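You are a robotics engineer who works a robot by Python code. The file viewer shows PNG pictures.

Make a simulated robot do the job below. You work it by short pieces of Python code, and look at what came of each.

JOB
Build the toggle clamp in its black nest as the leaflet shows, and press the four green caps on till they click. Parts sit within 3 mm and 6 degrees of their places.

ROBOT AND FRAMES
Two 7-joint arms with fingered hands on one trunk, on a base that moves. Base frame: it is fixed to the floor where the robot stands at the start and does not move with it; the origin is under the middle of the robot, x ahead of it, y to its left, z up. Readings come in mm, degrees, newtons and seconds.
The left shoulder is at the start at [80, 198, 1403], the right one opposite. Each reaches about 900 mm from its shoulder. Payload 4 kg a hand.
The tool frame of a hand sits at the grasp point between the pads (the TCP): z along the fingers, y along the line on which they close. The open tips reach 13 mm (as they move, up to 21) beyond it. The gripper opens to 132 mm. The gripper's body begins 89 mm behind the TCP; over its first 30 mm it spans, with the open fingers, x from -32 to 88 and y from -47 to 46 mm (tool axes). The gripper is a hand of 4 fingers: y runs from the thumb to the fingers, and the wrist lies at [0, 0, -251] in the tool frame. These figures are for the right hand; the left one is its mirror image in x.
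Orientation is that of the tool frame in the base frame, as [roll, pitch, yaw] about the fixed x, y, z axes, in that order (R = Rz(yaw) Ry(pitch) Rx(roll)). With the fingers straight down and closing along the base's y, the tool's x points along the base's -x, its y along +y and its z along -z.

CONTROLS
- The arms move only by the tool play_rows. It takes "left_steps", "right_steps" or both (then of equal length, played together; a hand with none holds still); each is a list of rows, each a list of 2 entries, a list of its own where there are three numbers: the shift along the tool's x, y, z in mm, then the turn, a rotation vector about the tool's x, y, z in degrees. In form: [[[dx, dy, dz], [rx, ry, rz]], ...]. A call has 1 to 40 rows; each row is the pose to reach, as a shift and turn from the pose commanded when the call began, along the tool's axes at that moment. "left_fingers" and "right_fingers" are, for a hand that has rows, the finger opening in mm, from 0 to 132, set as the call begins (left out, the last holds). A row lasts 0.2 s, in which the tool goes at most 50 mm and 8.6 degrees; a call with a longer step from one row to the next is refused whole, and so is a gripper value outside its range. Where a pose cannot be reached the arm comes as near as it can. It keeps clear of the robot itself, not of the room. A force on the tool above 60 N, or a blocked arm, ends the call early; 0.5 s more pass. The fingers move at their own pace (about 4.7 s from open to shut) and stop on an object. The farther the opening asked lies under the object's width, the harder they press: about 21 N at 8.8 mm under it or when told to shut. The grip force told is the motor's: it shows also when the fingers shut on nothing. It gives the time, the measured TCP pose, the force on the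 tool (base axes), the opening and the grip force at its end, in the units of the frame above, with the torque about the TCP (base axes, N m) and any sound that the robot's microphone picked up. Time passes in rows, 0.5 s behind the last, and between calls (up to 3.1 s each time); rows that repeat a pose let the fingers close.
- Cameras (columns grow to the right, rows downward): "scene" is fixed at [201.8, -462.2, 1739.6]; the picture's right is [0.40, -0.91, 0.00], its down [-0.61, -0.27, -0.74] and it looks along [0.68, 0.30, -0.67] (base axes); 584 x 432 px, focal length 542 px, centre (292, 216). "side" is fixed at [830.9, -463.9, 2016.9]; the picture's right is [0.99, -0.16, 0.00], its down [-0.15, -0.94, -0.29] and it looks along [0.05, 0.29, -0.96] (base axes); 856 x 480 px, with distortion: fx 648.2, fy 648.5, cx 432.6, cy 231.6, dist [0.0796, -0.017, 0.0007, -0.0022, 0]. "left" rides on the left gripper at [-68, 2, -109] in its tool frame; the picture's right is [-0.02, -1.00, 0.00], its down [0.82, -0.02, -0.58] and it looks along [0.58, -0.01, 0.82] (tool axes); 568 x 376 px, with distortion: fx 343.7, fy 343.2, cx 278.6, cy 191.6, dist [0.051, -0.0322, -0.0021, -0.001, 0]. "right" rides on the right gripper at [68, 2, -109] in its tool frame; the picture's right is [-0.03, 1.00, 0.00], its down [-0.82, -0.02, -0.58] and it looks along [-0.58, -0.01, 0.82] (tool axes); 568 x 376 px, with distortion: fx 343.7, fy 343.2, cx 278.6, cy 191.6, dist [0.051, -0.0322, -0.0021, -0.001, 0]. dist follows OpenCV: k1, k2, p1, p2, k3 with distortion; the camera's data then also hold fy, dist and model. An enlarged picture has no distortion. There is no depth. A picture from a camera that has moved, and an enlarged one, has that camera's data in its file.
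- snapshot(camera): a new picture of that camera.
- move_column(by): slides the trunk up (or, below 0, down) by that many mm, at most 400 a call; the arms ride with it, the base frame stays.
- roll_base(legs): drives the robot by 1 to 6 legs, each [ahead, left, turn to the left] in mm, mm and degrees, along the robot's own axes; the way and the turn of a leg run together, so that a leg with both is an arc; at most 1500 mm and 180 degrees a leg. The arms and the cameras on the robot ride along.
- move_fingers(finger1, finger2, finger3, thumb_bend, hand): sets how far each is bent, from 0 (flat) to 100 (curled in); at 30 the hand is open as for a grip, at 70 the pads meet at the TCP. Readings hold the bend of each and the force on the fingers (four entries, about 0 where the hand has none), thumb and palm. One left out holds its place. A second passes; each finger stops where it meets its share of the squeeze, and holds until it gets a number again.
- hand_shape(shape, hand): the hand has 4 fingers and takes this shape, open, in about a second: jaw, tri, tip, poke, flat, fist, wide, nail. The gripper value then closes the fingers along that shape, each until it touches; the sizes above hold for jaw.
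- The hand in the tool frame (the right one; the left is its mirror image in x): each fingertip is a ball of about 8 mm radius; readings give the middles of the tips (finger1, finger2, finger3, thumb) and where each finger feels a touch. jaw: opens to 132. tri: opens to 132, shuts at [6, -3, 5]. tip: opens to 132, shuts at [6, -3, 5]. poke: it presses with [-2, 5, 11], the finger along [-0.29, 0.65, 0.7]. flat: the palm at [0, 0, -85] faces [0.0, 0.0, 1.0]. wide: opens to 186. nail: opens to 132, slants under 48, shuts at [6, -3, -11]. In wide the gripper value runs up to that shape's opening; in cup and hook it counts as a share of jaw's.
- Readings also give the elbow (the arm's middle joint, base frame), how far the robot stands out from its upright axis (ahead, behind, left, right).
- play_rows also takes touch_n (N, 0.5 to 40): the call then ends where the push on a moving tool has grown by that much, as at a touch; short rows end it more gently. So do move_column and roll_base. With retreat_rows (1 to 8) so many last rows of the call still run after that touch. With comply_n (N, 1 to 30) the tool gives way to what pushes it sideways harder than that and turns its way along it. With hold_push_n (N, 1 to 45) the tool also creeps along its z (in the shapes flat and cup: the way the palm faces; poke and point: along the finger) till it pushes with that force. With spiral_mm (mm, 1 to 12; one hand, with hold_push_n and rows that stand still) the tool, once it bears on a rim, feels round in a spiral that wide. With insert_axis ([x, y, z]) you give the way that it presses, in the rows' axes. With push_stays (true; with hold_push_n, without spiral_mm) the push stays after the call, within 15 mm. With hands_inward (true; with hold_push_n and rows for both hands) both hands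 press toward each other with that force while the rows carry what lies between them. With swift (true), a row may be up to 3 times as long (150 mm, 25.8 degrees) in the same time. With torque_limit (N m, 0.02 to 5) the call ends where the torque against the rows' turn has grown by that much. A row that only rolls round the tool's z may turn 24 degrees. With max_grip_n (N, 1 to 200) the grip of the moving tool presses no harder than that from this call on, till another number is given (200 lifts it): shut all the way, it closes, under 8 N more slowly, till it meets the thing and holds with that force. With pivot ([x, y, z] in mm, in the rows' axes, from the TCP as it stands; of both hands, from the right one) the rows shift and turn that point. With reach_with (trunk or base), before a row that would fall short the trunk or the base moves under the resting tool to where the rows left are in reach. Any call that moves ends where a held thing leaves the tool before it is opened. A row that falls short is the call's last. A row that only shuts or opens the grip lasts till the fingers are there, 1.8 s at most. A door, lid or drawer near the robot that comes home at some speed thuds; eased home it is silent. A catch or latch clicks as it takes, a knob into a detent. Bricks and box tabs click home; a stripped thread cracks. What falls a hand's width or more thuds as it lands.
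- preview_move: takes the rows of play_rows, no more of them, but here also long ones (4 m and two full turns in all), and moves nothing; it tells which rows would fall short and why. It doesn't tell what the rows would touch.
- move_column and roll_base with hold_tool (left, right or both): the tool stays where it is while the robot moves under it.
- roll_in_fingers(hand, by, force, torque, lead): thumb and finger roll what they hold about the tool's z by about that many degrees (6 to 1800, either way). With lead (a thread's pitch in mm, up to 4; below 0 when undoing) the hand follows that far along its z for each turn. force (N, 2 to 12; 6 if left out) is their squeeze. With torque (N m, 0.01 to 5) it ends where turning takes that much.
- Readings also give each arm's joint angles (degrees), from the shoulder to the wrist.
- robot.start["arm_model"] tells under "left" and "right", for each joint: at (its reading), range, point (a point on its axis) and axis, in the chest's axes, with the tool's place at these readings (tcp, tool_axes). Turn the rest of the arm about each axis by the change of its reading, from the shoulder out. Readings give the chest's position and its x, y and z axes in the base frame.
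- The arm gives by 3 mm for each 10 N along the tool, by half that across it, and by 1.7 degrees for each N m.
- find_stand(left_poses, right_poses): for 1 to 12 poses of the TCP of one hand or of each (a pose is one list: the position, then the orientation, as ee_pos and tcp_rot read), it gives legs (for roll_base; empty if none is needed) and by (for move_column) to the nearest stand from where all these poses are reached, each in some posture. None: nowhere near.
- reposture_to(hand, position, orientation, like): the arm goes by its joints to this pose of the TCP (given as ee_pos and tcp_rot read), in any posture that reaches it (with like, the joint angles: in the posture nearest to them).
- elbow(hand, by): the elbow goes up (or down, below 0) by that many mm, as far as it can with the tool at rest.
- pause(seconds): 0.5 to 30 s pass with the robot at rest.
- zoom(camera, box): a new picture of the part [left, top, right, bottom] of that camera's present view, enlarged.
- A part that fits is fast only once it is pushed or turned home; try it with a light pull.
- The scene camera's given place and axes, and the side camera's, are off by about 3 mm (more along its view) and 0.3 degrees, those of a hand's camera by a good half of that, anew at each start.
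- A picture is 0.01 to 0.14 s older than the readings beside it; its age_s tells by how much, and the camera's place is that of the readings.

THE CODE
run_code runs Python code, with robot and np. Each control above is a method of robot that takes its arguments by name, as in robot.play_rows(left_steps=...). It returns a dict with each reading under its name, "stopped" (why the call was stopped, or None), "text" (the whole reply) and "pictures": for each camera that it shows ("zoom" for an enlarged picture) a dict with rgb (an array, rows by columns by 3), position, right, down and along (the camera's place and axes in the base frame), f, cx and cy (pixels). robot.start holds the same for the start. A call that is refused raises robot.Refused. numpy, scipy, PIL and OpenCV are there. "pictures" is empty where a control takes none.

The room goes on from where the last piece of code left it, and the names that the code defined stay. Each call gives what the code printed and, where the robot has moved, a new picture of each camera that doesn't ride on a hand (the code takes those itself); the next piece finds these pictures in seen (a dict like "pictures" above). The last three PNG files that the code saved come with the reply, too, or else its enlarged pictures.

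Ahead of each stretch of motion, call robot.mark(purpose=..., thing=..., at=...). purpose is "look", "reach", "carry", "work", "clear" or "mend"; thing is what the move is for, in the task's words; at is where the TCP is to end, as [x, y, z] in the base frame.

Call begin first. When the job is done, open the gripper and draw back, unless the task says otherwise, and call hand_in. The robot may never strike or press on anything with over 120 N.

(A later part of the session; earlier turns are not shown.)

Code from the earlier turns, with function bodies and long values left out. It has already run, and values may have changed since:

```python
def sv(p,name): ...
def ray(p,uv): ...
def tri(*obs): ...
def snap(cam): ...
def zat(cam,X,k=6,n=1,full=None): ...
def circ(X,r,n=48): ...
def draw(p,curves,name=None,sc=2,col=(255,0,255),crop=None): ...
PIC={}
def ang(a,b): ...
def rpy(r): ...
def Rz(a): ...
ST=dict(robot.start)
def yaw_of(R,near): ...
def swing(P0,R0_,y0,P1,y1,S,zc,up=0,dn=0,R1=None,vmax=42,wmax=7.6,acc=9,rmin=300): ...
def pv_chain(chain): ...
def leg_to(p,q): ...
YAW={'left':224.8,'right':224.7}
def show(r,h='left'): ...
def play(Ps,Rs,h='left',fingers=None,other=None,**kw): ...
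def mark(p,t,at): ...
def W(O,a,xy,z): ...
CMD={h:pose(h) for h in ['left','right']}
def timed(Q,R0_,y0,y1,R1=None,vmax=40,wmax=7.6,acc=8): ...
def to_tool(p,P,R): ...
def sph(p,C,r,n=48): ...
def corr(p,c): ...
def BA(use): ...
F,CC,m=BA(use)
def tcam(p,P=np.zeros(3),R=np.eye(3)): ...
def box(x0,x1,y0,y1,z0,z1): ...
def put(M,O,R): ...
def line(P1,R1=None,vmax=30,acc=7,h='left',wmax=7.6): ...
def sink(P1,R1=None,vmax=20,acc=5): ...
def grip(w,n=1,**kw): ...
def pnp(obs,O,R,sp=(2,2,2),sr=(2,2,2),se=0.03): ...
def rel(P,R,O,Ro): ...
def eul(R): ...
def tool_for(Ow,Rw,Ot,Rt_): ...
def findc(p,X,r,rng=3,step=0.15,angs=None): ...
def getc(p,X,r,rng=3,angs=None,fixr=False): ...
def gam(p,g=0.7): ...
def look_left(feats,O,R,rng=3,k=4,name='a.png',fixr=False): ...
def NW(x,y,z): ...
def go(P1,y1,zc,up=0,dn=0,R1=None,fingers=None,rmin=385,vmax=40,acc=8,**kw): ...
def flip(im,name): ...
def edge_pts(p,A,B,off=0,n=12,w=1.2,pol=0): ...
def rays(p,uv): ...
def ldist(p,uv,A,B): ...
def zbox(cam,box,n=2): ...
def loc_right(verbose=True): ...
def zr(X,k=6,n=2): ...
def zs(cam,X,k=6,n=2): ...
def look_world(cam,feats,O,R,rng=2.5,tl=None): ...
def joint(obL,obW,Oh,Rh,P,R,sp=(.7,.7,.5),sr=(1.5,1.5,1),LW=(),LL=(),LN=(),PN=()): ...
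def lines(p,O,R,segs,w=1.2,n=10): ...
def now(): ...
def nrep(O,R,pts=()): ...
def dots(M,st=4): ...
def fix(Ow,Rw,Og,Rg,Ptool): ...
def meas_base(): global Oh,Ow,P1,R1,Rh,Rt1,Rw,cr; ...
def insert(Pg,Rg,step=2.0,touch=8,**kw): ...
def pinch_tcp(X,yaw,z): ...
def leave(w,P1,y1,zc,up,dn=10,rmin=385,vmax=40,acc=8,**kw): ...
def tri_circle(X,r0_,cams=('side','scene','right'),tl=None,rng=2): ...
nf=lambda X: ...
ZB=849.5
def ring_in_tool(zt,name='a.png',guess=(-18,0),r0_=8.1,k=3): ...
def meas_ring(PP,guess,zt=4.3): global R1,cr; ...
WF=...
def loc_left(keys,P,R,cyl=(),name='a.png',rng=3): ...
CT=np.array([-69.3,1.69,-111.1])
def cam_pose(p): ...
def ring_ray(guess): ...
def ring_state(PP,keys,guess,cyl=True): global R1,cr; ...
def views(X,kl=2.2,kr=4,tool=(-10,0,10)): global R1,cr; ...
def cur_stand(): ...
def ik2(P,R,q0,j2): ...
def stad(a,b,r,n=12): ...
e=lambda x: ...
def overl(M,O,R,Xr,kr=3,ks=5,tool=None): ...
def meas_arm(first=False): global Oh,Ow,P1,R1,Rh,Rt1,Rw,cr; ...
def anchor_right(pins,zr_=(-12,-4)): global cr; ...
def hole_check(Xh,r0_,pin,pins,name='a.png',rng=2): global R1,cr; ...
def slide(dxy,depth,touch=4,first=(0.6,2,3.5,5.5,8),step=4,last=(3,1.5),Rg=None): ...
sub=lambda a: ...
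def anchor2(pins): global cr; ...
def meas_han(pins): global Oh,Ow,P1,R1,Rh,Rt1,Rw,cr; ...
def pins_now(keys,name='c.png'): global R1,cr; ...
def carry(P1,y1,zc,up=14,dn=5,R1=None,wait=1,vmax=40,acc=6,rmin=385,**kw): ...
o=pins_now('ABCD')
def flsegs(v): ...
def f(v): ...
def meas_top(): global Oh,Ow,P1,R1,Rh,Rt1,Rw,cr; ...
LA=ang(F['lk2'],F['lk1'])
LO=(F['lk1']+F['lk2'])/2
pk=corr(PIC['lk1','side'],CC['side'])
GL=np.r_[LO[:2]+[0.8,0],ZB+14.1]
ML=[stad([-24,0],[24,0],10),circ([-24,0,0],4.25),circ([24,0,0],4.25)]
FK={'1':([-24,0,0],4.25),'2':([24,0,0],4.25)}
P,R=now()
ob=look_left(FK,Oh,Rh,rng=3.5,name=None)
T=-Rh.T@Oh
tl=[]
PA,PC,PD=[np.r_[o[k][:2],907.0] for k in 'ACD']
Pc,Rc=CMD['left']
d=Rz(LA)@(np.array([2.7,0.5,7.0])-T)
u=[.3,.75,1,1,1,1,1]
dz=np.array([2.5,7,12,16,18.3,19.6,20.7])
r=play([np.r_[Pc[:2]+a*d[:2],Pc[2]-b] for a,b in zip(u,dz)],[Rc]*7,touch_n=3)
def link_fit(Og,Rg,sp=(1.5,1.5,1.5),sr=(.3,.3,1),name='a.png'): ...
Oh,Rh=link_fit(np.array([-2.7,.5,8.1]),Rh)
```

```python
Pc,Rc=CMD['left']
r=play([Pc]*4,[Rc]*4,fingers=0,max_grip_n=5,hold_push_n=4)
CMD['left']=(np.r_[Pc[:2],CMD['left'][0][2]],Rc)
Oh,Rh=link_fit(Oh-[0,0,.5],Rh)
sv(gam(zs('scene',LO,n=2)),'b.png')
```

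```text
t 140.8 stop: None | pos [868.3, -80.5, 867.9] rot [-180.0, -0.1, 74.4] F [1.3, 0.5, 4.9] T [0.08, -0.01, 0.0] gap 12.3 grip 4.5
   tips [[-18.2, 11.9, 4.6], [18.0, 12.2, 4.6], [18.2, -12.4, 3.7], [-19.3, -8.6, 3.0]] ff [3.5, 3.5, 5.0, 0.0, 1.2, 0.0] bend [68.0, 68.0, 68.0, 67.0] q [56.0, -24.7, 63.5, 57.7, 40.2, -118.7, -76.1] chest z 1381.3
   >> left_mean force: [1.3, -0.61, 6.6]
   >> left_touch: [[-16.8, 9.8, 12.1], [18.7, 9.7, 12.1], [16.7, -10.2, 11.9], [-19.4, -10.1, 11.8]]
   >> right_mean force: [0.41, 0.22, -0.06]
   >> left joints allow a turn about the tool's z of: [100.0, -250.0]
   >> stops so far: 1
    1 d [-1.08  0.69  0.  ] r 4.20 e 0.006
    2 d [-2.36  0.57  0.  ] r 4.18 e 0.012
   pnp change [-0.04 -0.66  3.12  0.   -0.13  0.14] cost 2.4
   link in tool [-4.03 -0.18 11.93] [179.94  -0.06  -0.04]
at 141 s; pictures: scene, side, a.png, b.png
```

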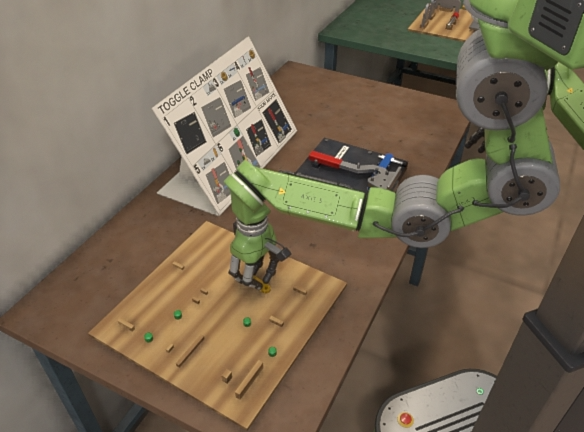

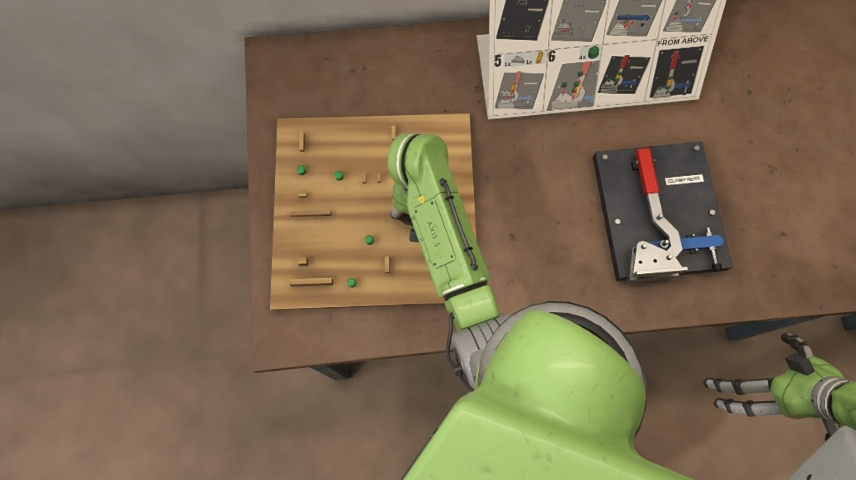

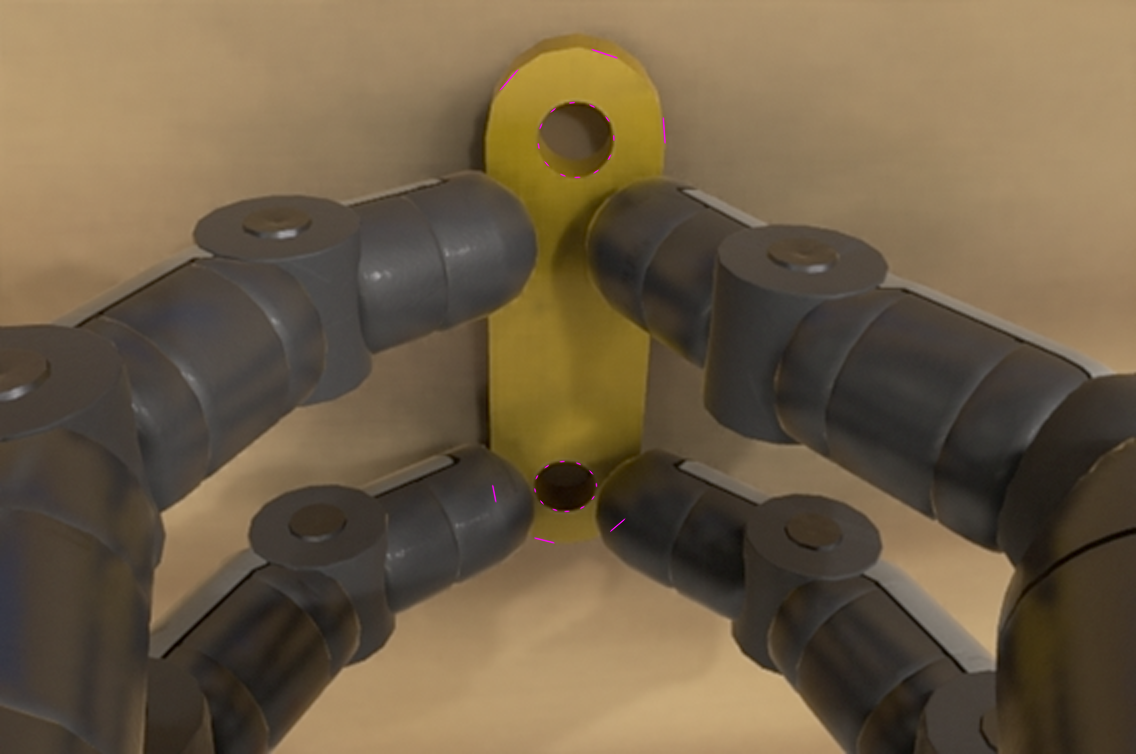

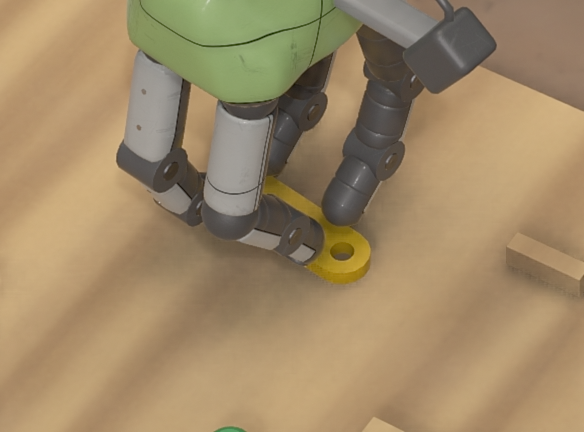

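```python
Pc,Rc=CMD['left'];G=Pc+[0,0,12]
mark('mend','yellow link',G)
r=play([Pc,Pc+[0,0,3],Pc+[0,0,9],G],[Rc]*4,fingers=30)
r=robot.hand_shape(shape='nail',hand='left');ST.update(r);show(r)
sv(gam(snap('left')),'a.png');sv(gam(zs('scene',G,k=3.5,n=1)),'b.png');print(now()[0],CMD['left'][0])
```

```text
t 143.7 stop: None | pos [867.7, -80.1, 875.6] rot [-179.9, 0.2, 74.4] F [-0.3, -0.7, 0.1] T [0.0, 0.02, 0.04] gap 29.9 grip 0.1
   tips [[-18.1, 22.5, 5.9], [17.9, 23.4, 5.4], [17.3, -22.3, 5.0], [-18.9, -22.5, 4.8]] ff [0.1, 0.0, 0.0, 0.1, 0.0, 0.1] bend [61.0, 61.0, 61.0, 61.0] q [55.9, -25.2, 65.2, 57.7, 41.2, -120.7, -74.9] chest z 1381.3
   >> left joints allow a turn about the tool's z of: [100.0, -250.0]
   >> stops so far: 1
   meas-cmd [ 1.9  -0.27 -4.3 ] [-0.17  0.15  0.04]
t 144.6 stop: None | pos [867.8, -80.0, 875.5] rot [-179.9, 0.2, 74.4] F [-0.8, 0.4, -0.7] T [0.0, 0.03, 0.0] gap 125.3 grip 0.1
   tips [[-18.4, 72.9, 6.1], [17.5, 73.2, 5.2], [17.8, -73.6, 6.1], [-19.1, -72.9, 5.8]] ff [0.0, 0.0, 0.1, 0.0, 0.0, 0.0] bend [31.0, 30.0, 30.0, 32.0] q [55.9, -25.2, 65.2, 57.7, 41.2, -120.7, -74.9] chest z 1381.3
   >> stops so far: 1
[867.54 -79.97 876.14] [865.8  -79.83 879.9 ]
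at 145 s; pictures: scene, side, a.png, b.png
```

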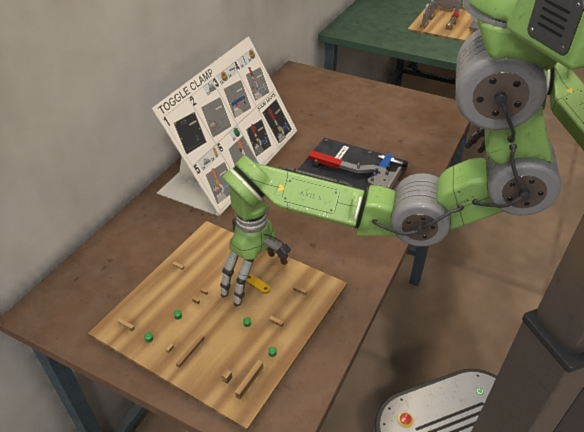

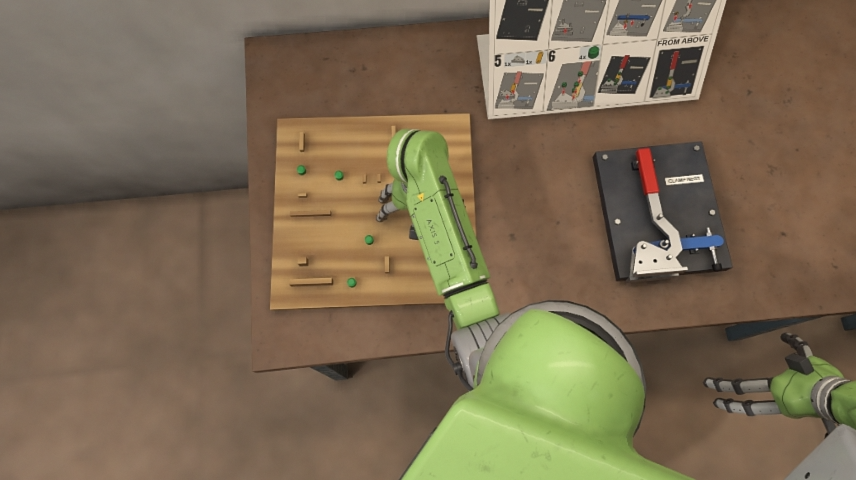

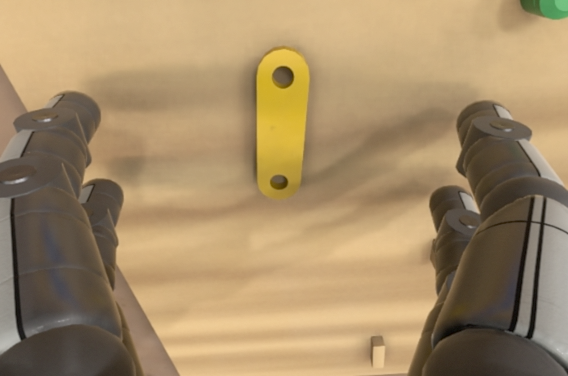

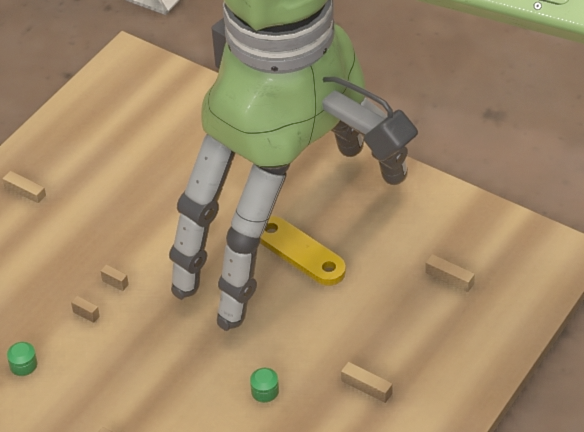

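```python
CMD['left']=(now()[0],CMD['left'][1])
mark('reach','yellow link',CMD['left'][0])
r=grip(30,n=2)
def fv():
    sv(gam(snap('left')),'a.png');sv(gam(zs('scene',now()[0]+[0,0,10],k=4.5,n=1)),'b.png');sv(gam(zs('side',now()[0],k=4,n=1)),'c.png')
fv()
```

```text
t 147.0 stop: None | pos [867.8, -80.0, 875.5] rot [-179.9, 0.2, 74.4] F [0.2, -0.2, 0.4] T [0.01, 0.01, -0.02] gap 31.3 grip 0.0
   tips [[-17.6, 23.1, -10.8], [17.4, 22.8, -11.1], [17.8, -22.5, -11.0], [-18.6, -22.3, -10.6]] ff [0.0, 0.0, 0.0, 0.1, 0.1, 0.0] bend [66.0, 66.0, 66.0, 51.0] q [55.9, -25.2, 65.2, 57.7, 41.2, -120.7, -74.9] chest z 1381.3
   >> left_mean force: [-0.28, -0.17, 0.0]
   >> right_mean force: [0.19, 0.02, 0.12]
   >> left joints allow a turn about the tool's z of: [100.0, -250.0]
   >> stops so far: 1
   meas-cmd [ 0.26 -0.03 -0.64] [-0.17  0.15  0.04]
at 147 s; pictures: scene, side, a.png, b.png, c.png
```

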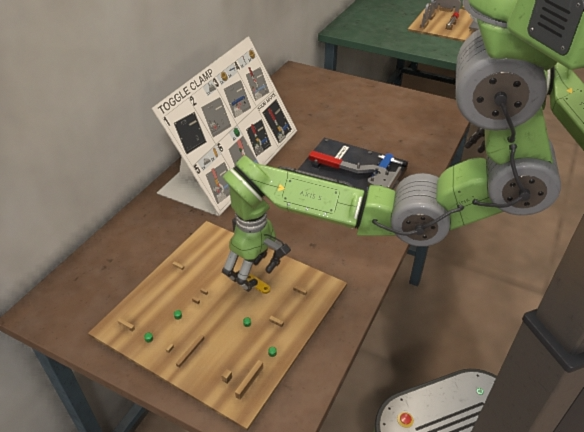

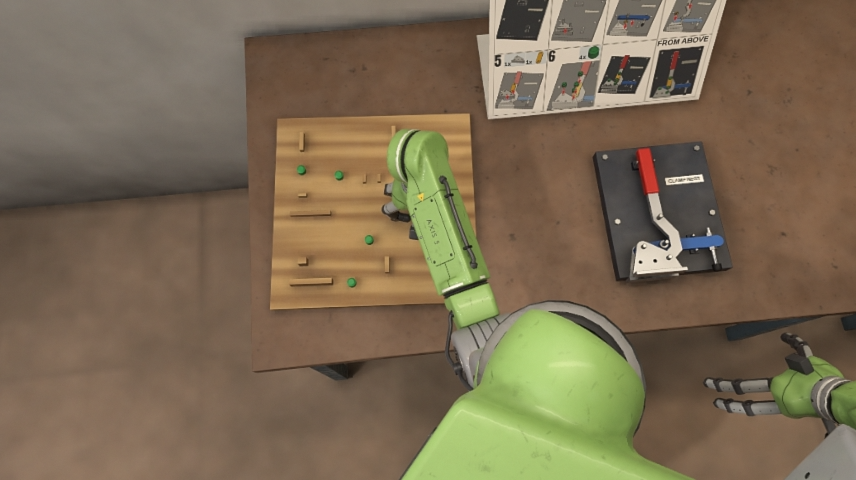

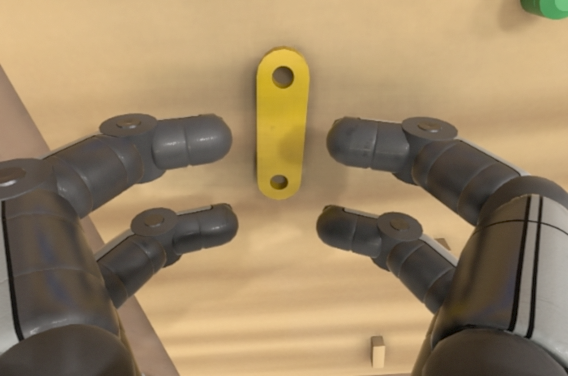

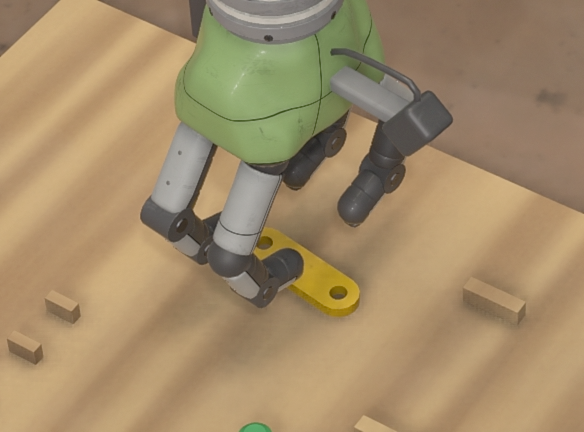

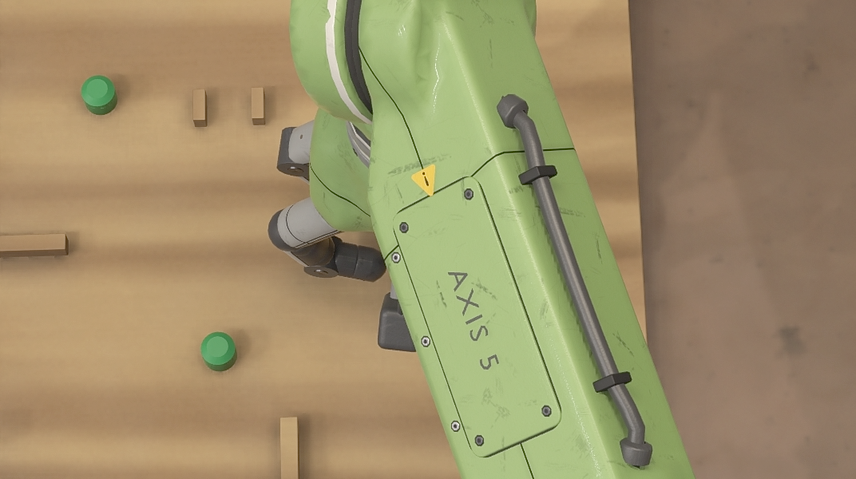

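```python
q=tcam(snap('left'));q2=dict(q);q2['position']=q['position']-[36,0,0]
print('knuckle',tri((q,(128,125)),(q2,(154,219))),'thumb',ray(q,(430,128))[0]+ray(q,(430,128))[1]*(-26.3-CT[0])/ray(q,(430,128))[1][0])
P,R=now();Oh,Rh=link_fit(np.array([-4,0,P[2]-855.46]),Rh)
Pc,Rc=CMD['left'];d=Rc@[Oh[0]+4.3,Oh[1]-0.3,0];D=Oh[2]+8.5
u=[.3,.75,1,1,1,1,1,1,1];dz=np.r_[2.5,7,12,17,D-7,D-4,D-2,D-.5,D+1.2];print(d,dz)
r=play([np.r_[Pc[:2]+a*d[:2],Pc[2]-b] for a,b in zip(u,dz)],[Rc]*9,touch_n=3)
if r['stopped']: CMD['left']=(np.r_[Pc[:2]+d[:2],CMD['left'][0][2]],Rc)
def link_fit(Og,Rg,sp=(1.5,1.5,1.5),sr=(.3,.3,1),name='a.png',rng=2.5):
    ob=look_left(FK,Og,Rg,rng=rng,name=None);O,R=pnp(ob,Og,Rg,sp=sp,sr=sr,se=.03);print('   link in tool',O,eul(R))
    draw(gam(tcam(zat('left',[0,0,-8],k=1.5,full=tcam(snap('left')),n=2))),put(dots(ML),O,R),name);return O,R
Oh,Rh=link_fit(np.array([-4.3,.3,now()[0][2]-855.46]),Rh)
```

```text
knuckle (array([-25.39,  44.14, -16.96]), np.float64(0.42)) thumb [-26.3  -44.43 -15.95]
    1 d [-1.05  0.95  0.  ] r 4.27 e 0.007
    2 d [-1.31  0.65  0.  ] r 4.28 e 0.016
   pnp change [-0.84 -0.78  0.69  0.01 -0.03  0.36] cost 0.5
   link in tool [-4.85 -0.81 21.37] [179.95  -0.08   0.32]
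[-1.22 -0.23 -0.  ] [ 2.5   7.   12.   17.   22.87 25.87 27.87 29.37 31.07]
t 149.6 stop: stopped in row 9 (left hand): the force on the tool changed by as much as was asked; the commanded pose now lies on the row's line, as far along as the tool got | pos [866.0, -80.1, 848.0] rot [-179.9, 0.2, 74.4] F [-0.9, -0.7, 0.2] T [0.03, 0.02, 0.01] gap 31.0 grip 0.2
   tips [[-17.6, 23.1, -10.8], [17.4, 22.8, -11.1], [17.8, -22.5, -11.0], [-18.6, -22.3, -10.6]] ff [0.1, 0.1, 0.0, 0.1, 0.0, 0.1] bend [66.0, 66.0, 66.0, 51.0] q [56.1, -23.2, 60.4, 56.6, 38.1, -115.0, -78.3] chest z 1381.3
   >> left joints allow a turn about the tool's z of: [100.0, -260.0]
   >> stops so far: 1
   >> stopped in row 9 (left hand): the force on the tool changed by as much as was asked; the commanded pose now lies on the row's line, as far along as the tool got
    1 d [ 0.14 -0.    0.  ] r 4.31 e 0.006
    2 d [ 0.27 -0.02  0.  ] r 4.31 e 0.014
   pnp change [ 0.04  0.02 -0.27 -0.    0.01  0.02] cost 0.0
   link in tool [-4.27  0.32 -7.92] [179.95  -0.07   0.34]
at 150 s; pictures: scene, side, a.png
```

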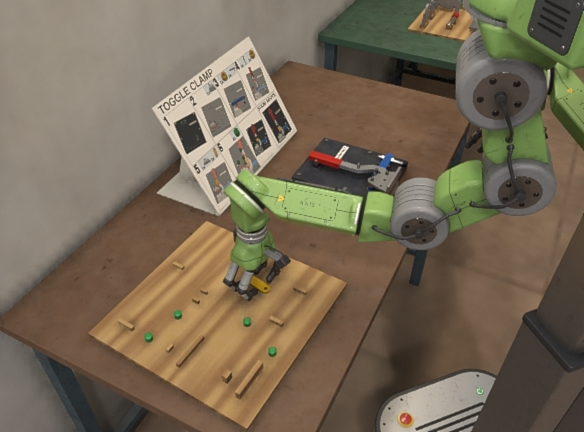

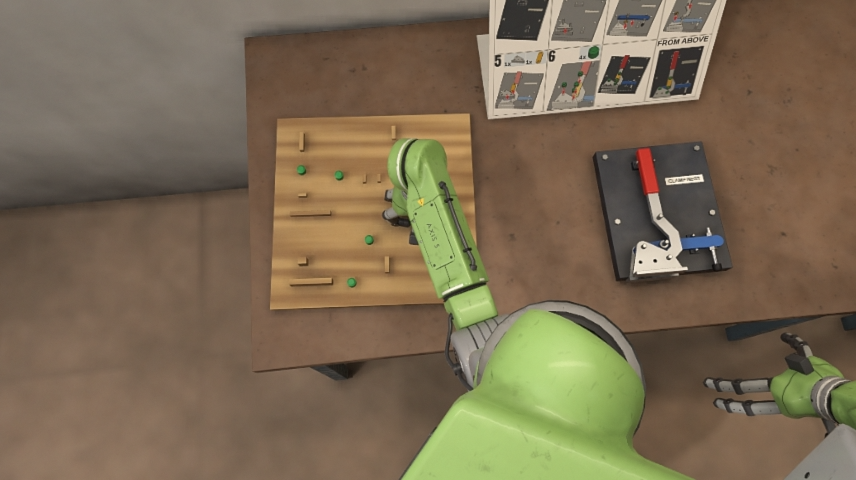

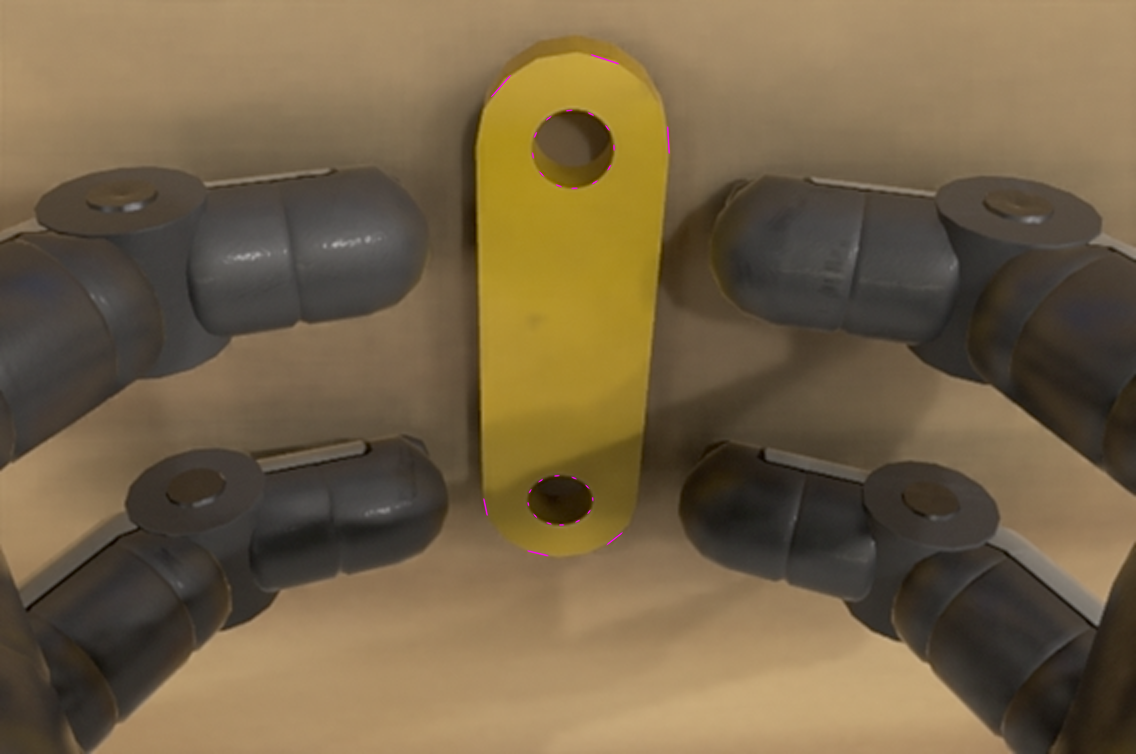

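```python
Pc,Rc=CMD['left']
r=play([Pc]*4,[Rc]*4,fingers=0,max_grip_n=6,hold_push_n=3)
CMD['left']=(np.r_[Pc[:2],CMD['left'][0][2]-1],Rc)
Oh,Rh=link_fit(Oh,Rh)
sv(gam(zs('scene',LO,n=2)),'b.png')
```

```text
t 151.6 stop: None | pos [866.1, -80.4, 847.6] rot [-179.9, 0.1, 74.5] F [-0.2, 1.0, 4.1] T [0.04, 0.04, -0.02] gap 16.7 grip 6.5
   tips [[-18.4, 14.2, -10.4], [18.7, 15.5, -11.3], [18.4, -15.9, -11.6], [-20.1, -17.4, -11.6]] ff [4.3, 5.1, 6.4, 0.0, 3.5, 0.0] bend [72.0, 71.0, 71.0, 54.0] q [56.1, -23.1, 60.3, 56.6, 37.9, -114.8, -78.3] chest z 1381.4
   >> left_mean force: [0.72, 0.38, 2.6]
   >> left_touch: [[-18.5, 9.7, -7.9], [19.3, 10.0, -7.3], [16.6, -9.9, -8.3], [-19.0, -11.0, -8.4]]
   >> right_mean force: [-0.02, -0.08, 0.0]
   >> left joints allow a turn about the tool's z of: [100.0, -260.0]
   >> stops so far: 1
    1 d [0.03 1.51 0.  ] r 4.32 e 0.004
    2 d [0.15 0.77 0.  ] r 4.31 e 0.003
   pnp change [-0.06 -1.07 -0.25 -0.01  0.01  0.88] cost 0.7
   link in tool [-4.33 -0.82 -8.17] [179.95  -0.07   1.22]
at 152 s; pictures: scene, side, a.png, b.png
```

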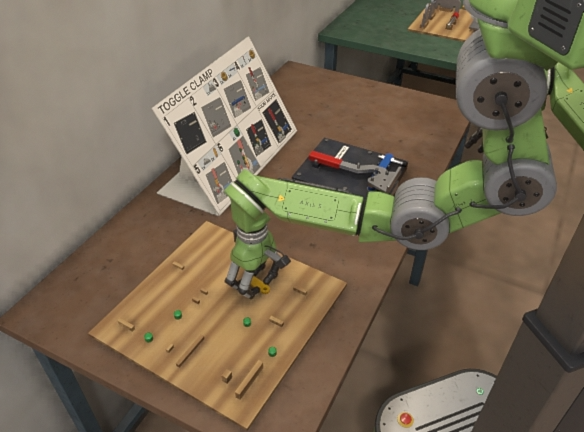

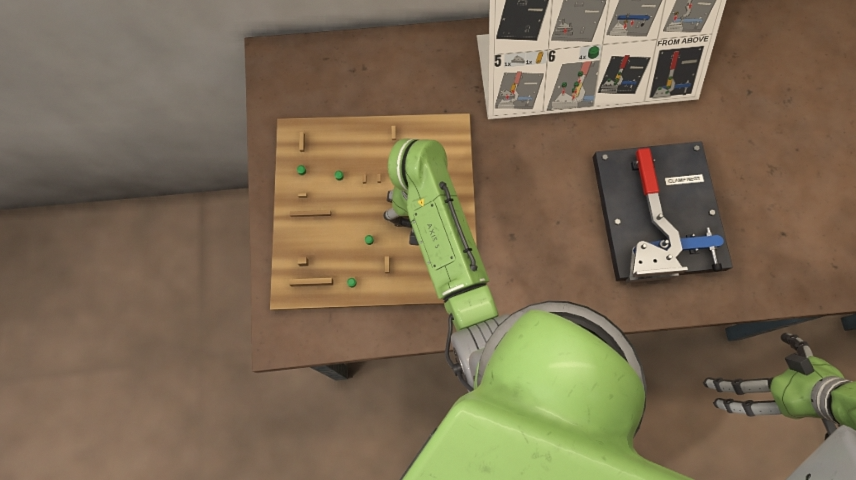

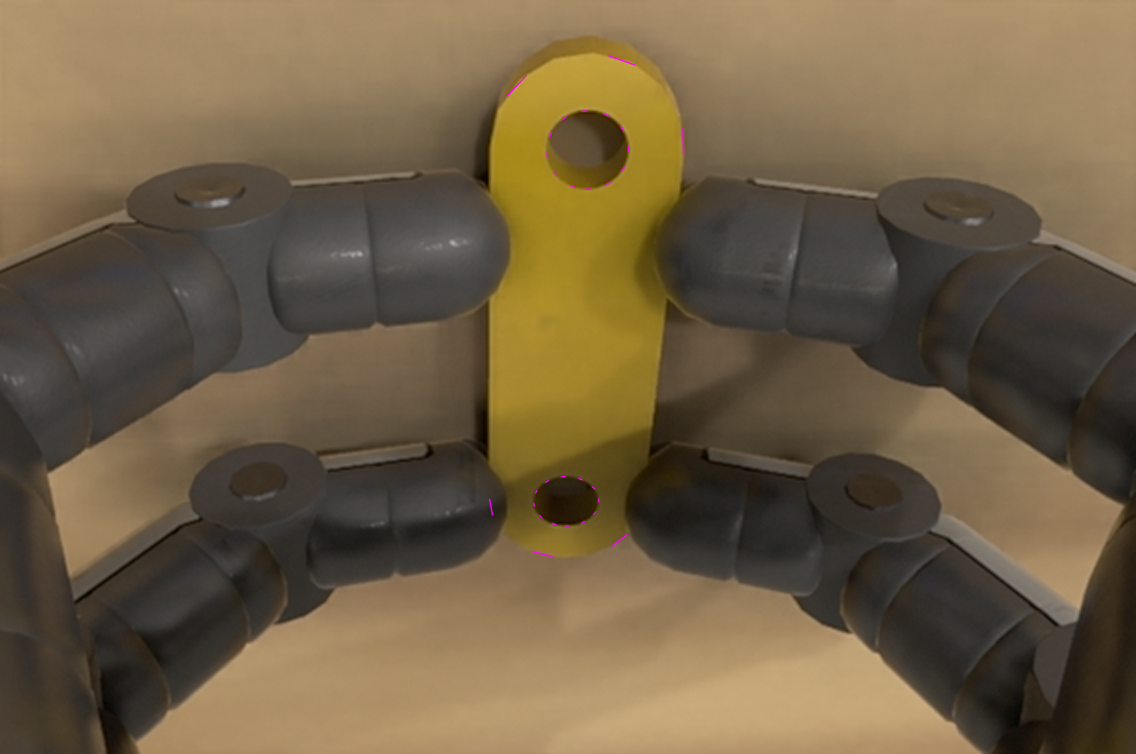

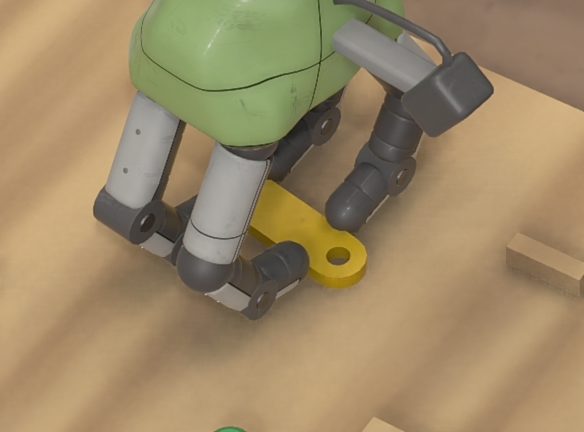

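```python
mark('carry','yellow link',np.r_[(PC+PD)[:2]/2+[0,4],890])
r=play(*line(CMD['left'][0]+[0,0,16],vmax=7,acc=3))
Oh,Rh=link_fit(Oh,Rh,sp=(.3,1,1.5),sr=(1,1.5,1))
P,R=now();print(P);draw(gam(zs('scene',LO+[0,0,10],n=2)),put(dots(ML),P+R@Oh,R@Rh),'b.png')
```

```text
t 153.1 stop: None | pos [865.3, -79.2, 861.2] rot [-179.9, 0.2, 74.5] F [-0.1, -1.1, -1.1] T [0.0, -0.02, 0.02] gap 15.6 grip 5.6
   tips [[-18.4, 14.2, -10.4], [18.7, 15.5, -11.3], [18.4, -15.9, -11.6], [-19.5, -16.5, -10.4]] ff [3.8, 3.8, 5.0, 0.0, 2.6, 0.0] bend [72.0, 71.0, 71.0, 54.0] q [56.1, -24.1, 62.7, 57.0, 39.5, -117.7, -76.8] chest z 1381.3
   >> left_touch: [[-14.5, 9.4, -5.8], [19.9, 10.6, -4.4], [16.4, -9.5, -3.0], [-22.3, -10.3, -4.8]]
   >> left joints allow a turn about the tool's z of: [100.0, -260.0]
   >> stops so far: 1
   meas-cmd [-1.03  1.   -1.4 ] [-0.17  0.15  0.14]
    1 d [-0.97  0.07  0.  ] r 4.19 e 0.004
    2 d [-2.33  0.04  0.  ] r 4.19 e 0.021
   pnp change [-0.12 -0.15  2.54 -0.03 -0.43  0.03] cost 1.6
   link in tool [-4.39 -0.97 -5.66] [179.91  -0.5    1.25]
[865.5  -78.98 861.44]
at 153 s; pictures: scene, side, a.png, b.png
```

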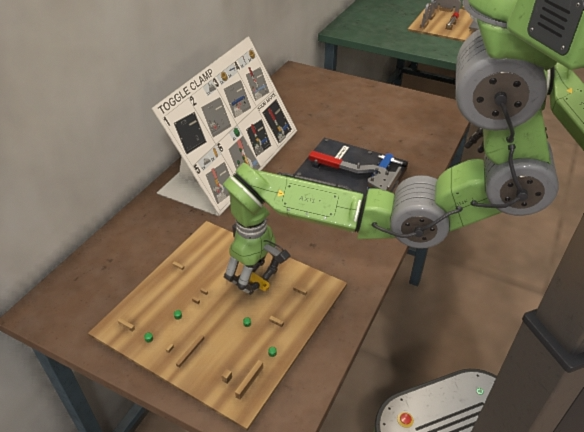

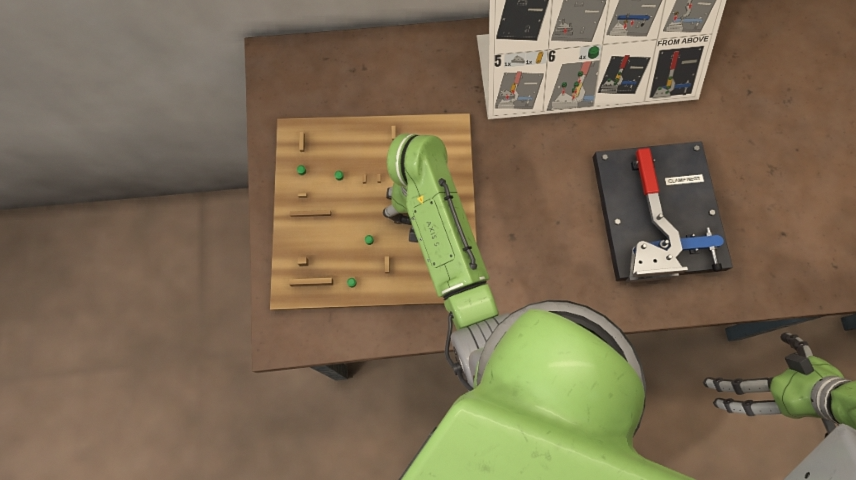

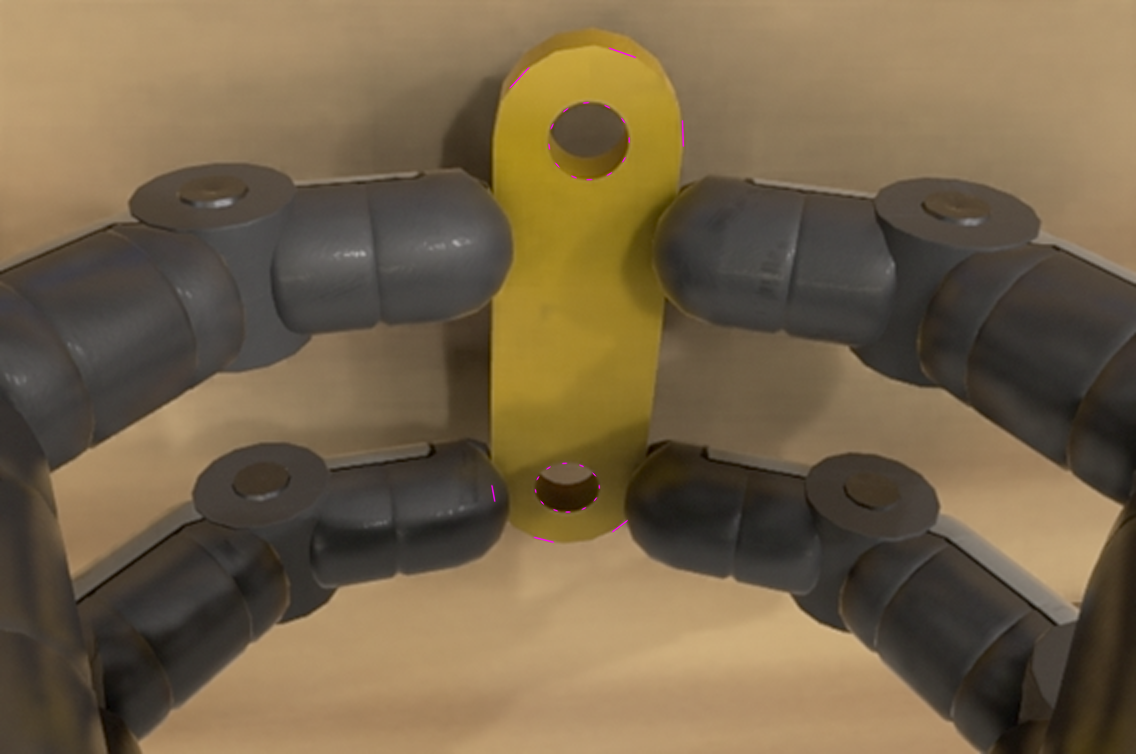

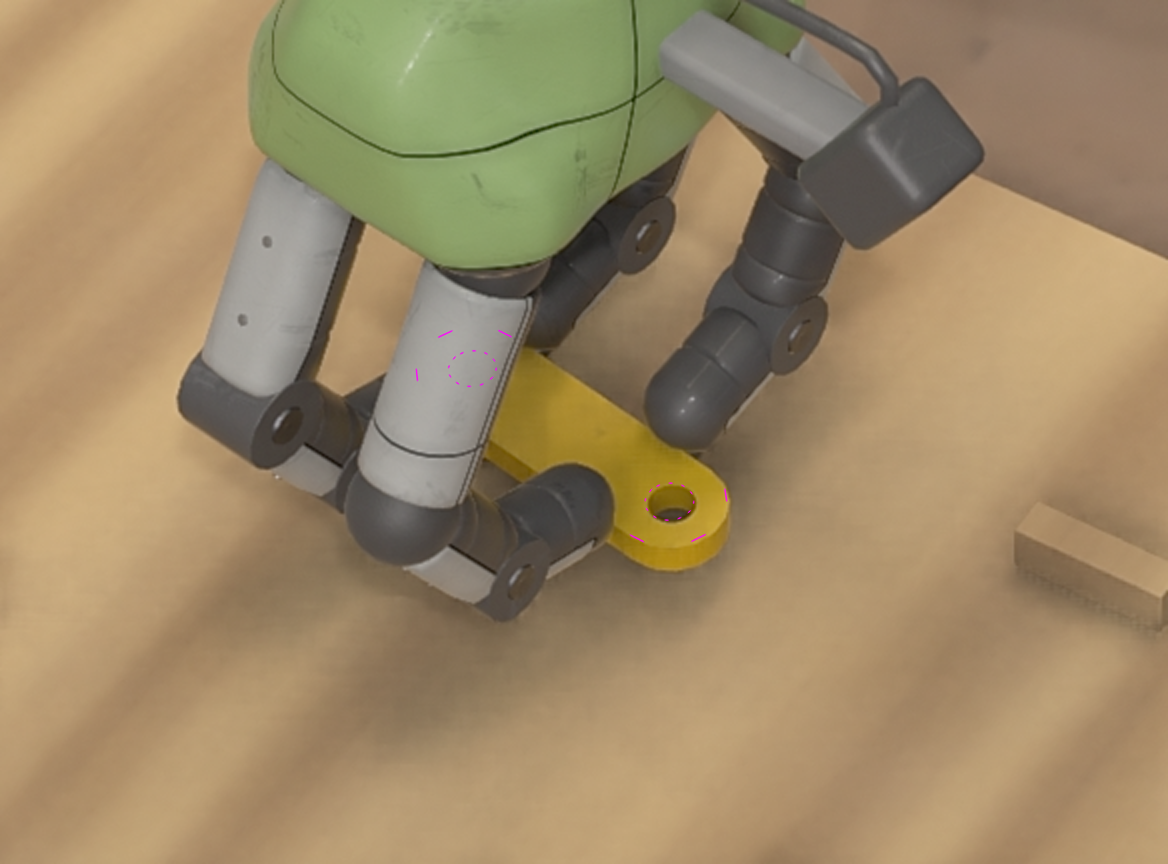

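```python
r=robot.pause(seconds=1.0);ST.update(r);show(r)
Oh,Rh=link_fit(Oh,Rh,sp=(.3,1,1.5),sr=(1,1.5,1))
```

```text
t 154.1 stop: None | pos [865.0, -79.7, 861.4] rot [-179.9, 0.2, 74.4] F [0.5, 0.5, -0.9] T [0.0, -0.03, -0.01] gap 15.6 grip 6.0
   tips [[-18.4, 14.2, -10.4], [18.7, 15.5, -11.3], [18.4, -15.9, -11.6], [-19.5, -16.5, -10.4]] ff [3.5, 4.2, 5.3, 0.0, 2.5, 0.1] bend [72.0, 71.0, 71.0, 54.0] q [56.2, -24.2, 62.8, 57.1, 39.5, -117.7, -76.9] chest z 1381.3
   >> left_mean force: [0.2, -0.28, -0.5]
   >> left_touch: [[-14.4, 9.1, -6.1], [19.4, 9.6, -4.6], [15.8, -10.0, -4.1], [-21.8, -11.6, -4.7]]
   >> right_mean force: [-0.39, 0.07, -0.14]
   >> stops so far: 1
    1 d [-0.01 -0.13  0.  ] r 4.31 e 0.001
    2 d [ 0.05 -0.09  0.  ] r 4.32 e 0.016
   pnp change [-0.    0.11 -0.04  0.01  0.08 -0.04] cost 0.0
   link in tool [-4.4  -0.86 -5.69] [179.92  -0.42   1.2 ]
at 154 s; pictures: scene, side, a.png
```

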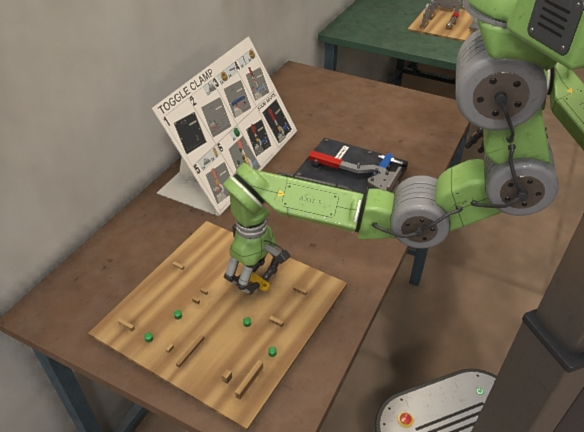

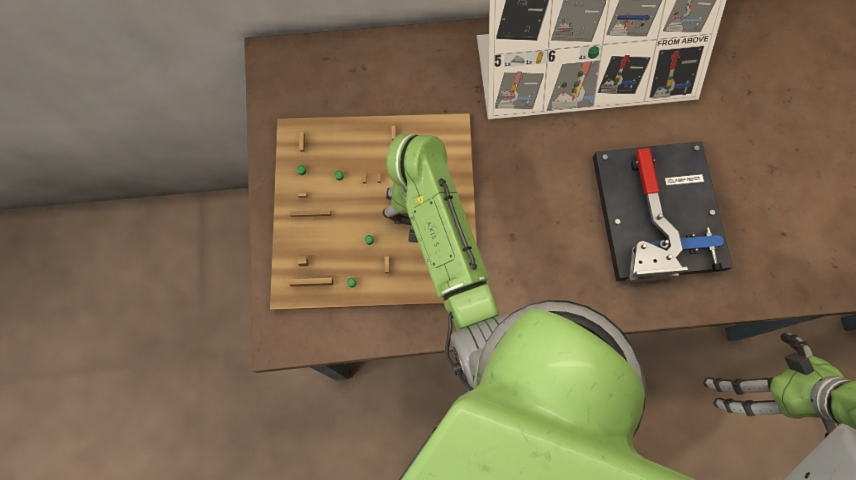

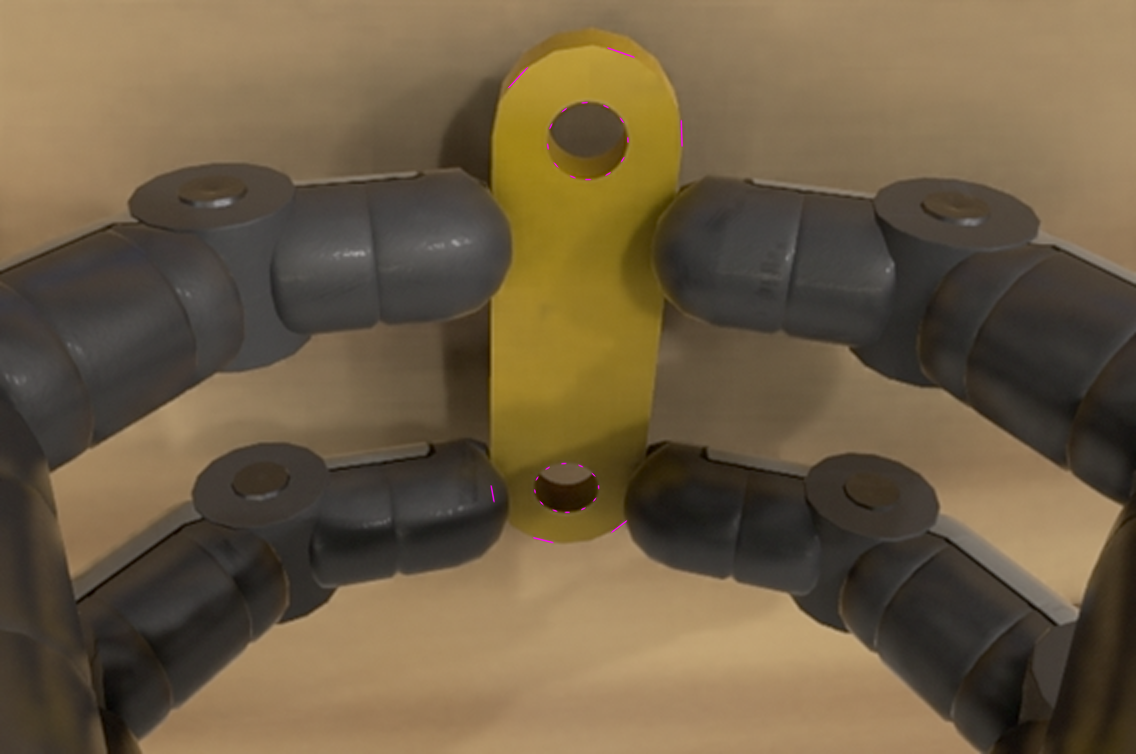

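```python
Og=(PC+PD)/2;Og[2]=897.6;Rg_=Rz(ang(PC,PD))
Pg,Rg=tool_for(Og+[0,0,23.5],Rg_,Oh,Rh);print(Pg,eul(Rg),ang(PC,PD))
mark('carry','yellow link',Pg-[0,0,23.5])
r=carry(Pg,eul(Rg)[2],935,up=4,dn=5,R1=Rg,wait=0)
R1,cr=loc_right()
Oh2,Rh2=link_fit(Oh,Rh);print(Oh2,eul(Rh2))
P,R=now();Ow,Rw=P+R@Oh2,R@Rh2;print(Ow,eul(Rw),Ow-Og)
overl(ML,Ow,Rw,Ow-[0,0,10])
```

```text
[1288.91 -183.18  915.44] [-179.93   -0.42   88.48] 87.27756093579454
19 every row is in reach
t 158.4 stop: None | pos [1289.1, -183.2, 915.6] rot [179.7, -0.6, 88.6] F [-0.6, 0.0, -0.8] T [0.03, 0.0, -0.01] gap 15.6 grip 6.6
   tips [[-18.4, 14.2, -10.4], [18.7, 15.5, -11.3], [18.2, -14.7, -11.3], [-19.5, -16.5, -10.4]] ff [3.5, 4.5, 5.8, 0.0, 2.1, 0.0] bend [72.0, 71.0, 71.0, 54.0] q [-8.3, -12.7, 75.5, 33.1, 39.1, -117.3, 1.5] chest z 1381.9
   >> left_touch: [[-15.4, 8.9, -4.3], [19.4, 9.9, -5.0], [15.2, -9.0, -4.1], [-23.3, -11.0, -4.9]]
   >> left joints allow a turn about the tool's z of: [190.0, -170.0]
   >> stops so far: 1
   meas-cmd [ 0.19 -0.02  0.16] [ 0.17 -0.37  0.12]
   right loc 5 [-0.16 -0.76 -0.9  -0.08  0.1  -0.02] cost 20.3
    1 d [-0.02 -0.03  0.  ] r 4.30 e 0.005
    2 d [-0.12 -0.07  0.  ] r 4.31 e 0.020
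   pnp change [ 0.05  0.05  0.2   0.   -0.01  0.04] cost 0.0
   link in tool [-4.35 -0.81 -5.5 ] [179.92  -0.43   1.24]
[-4.35 -0.81 -5.5 ] [179.92  -0.43   1.24]
[1288.24 -188.05  920.62] [-0.26 -0.09 87.35] [ 0.3  -0.45 23.02]
at 158 s; pictures: scene, side, a.png, b.png, c.png
```

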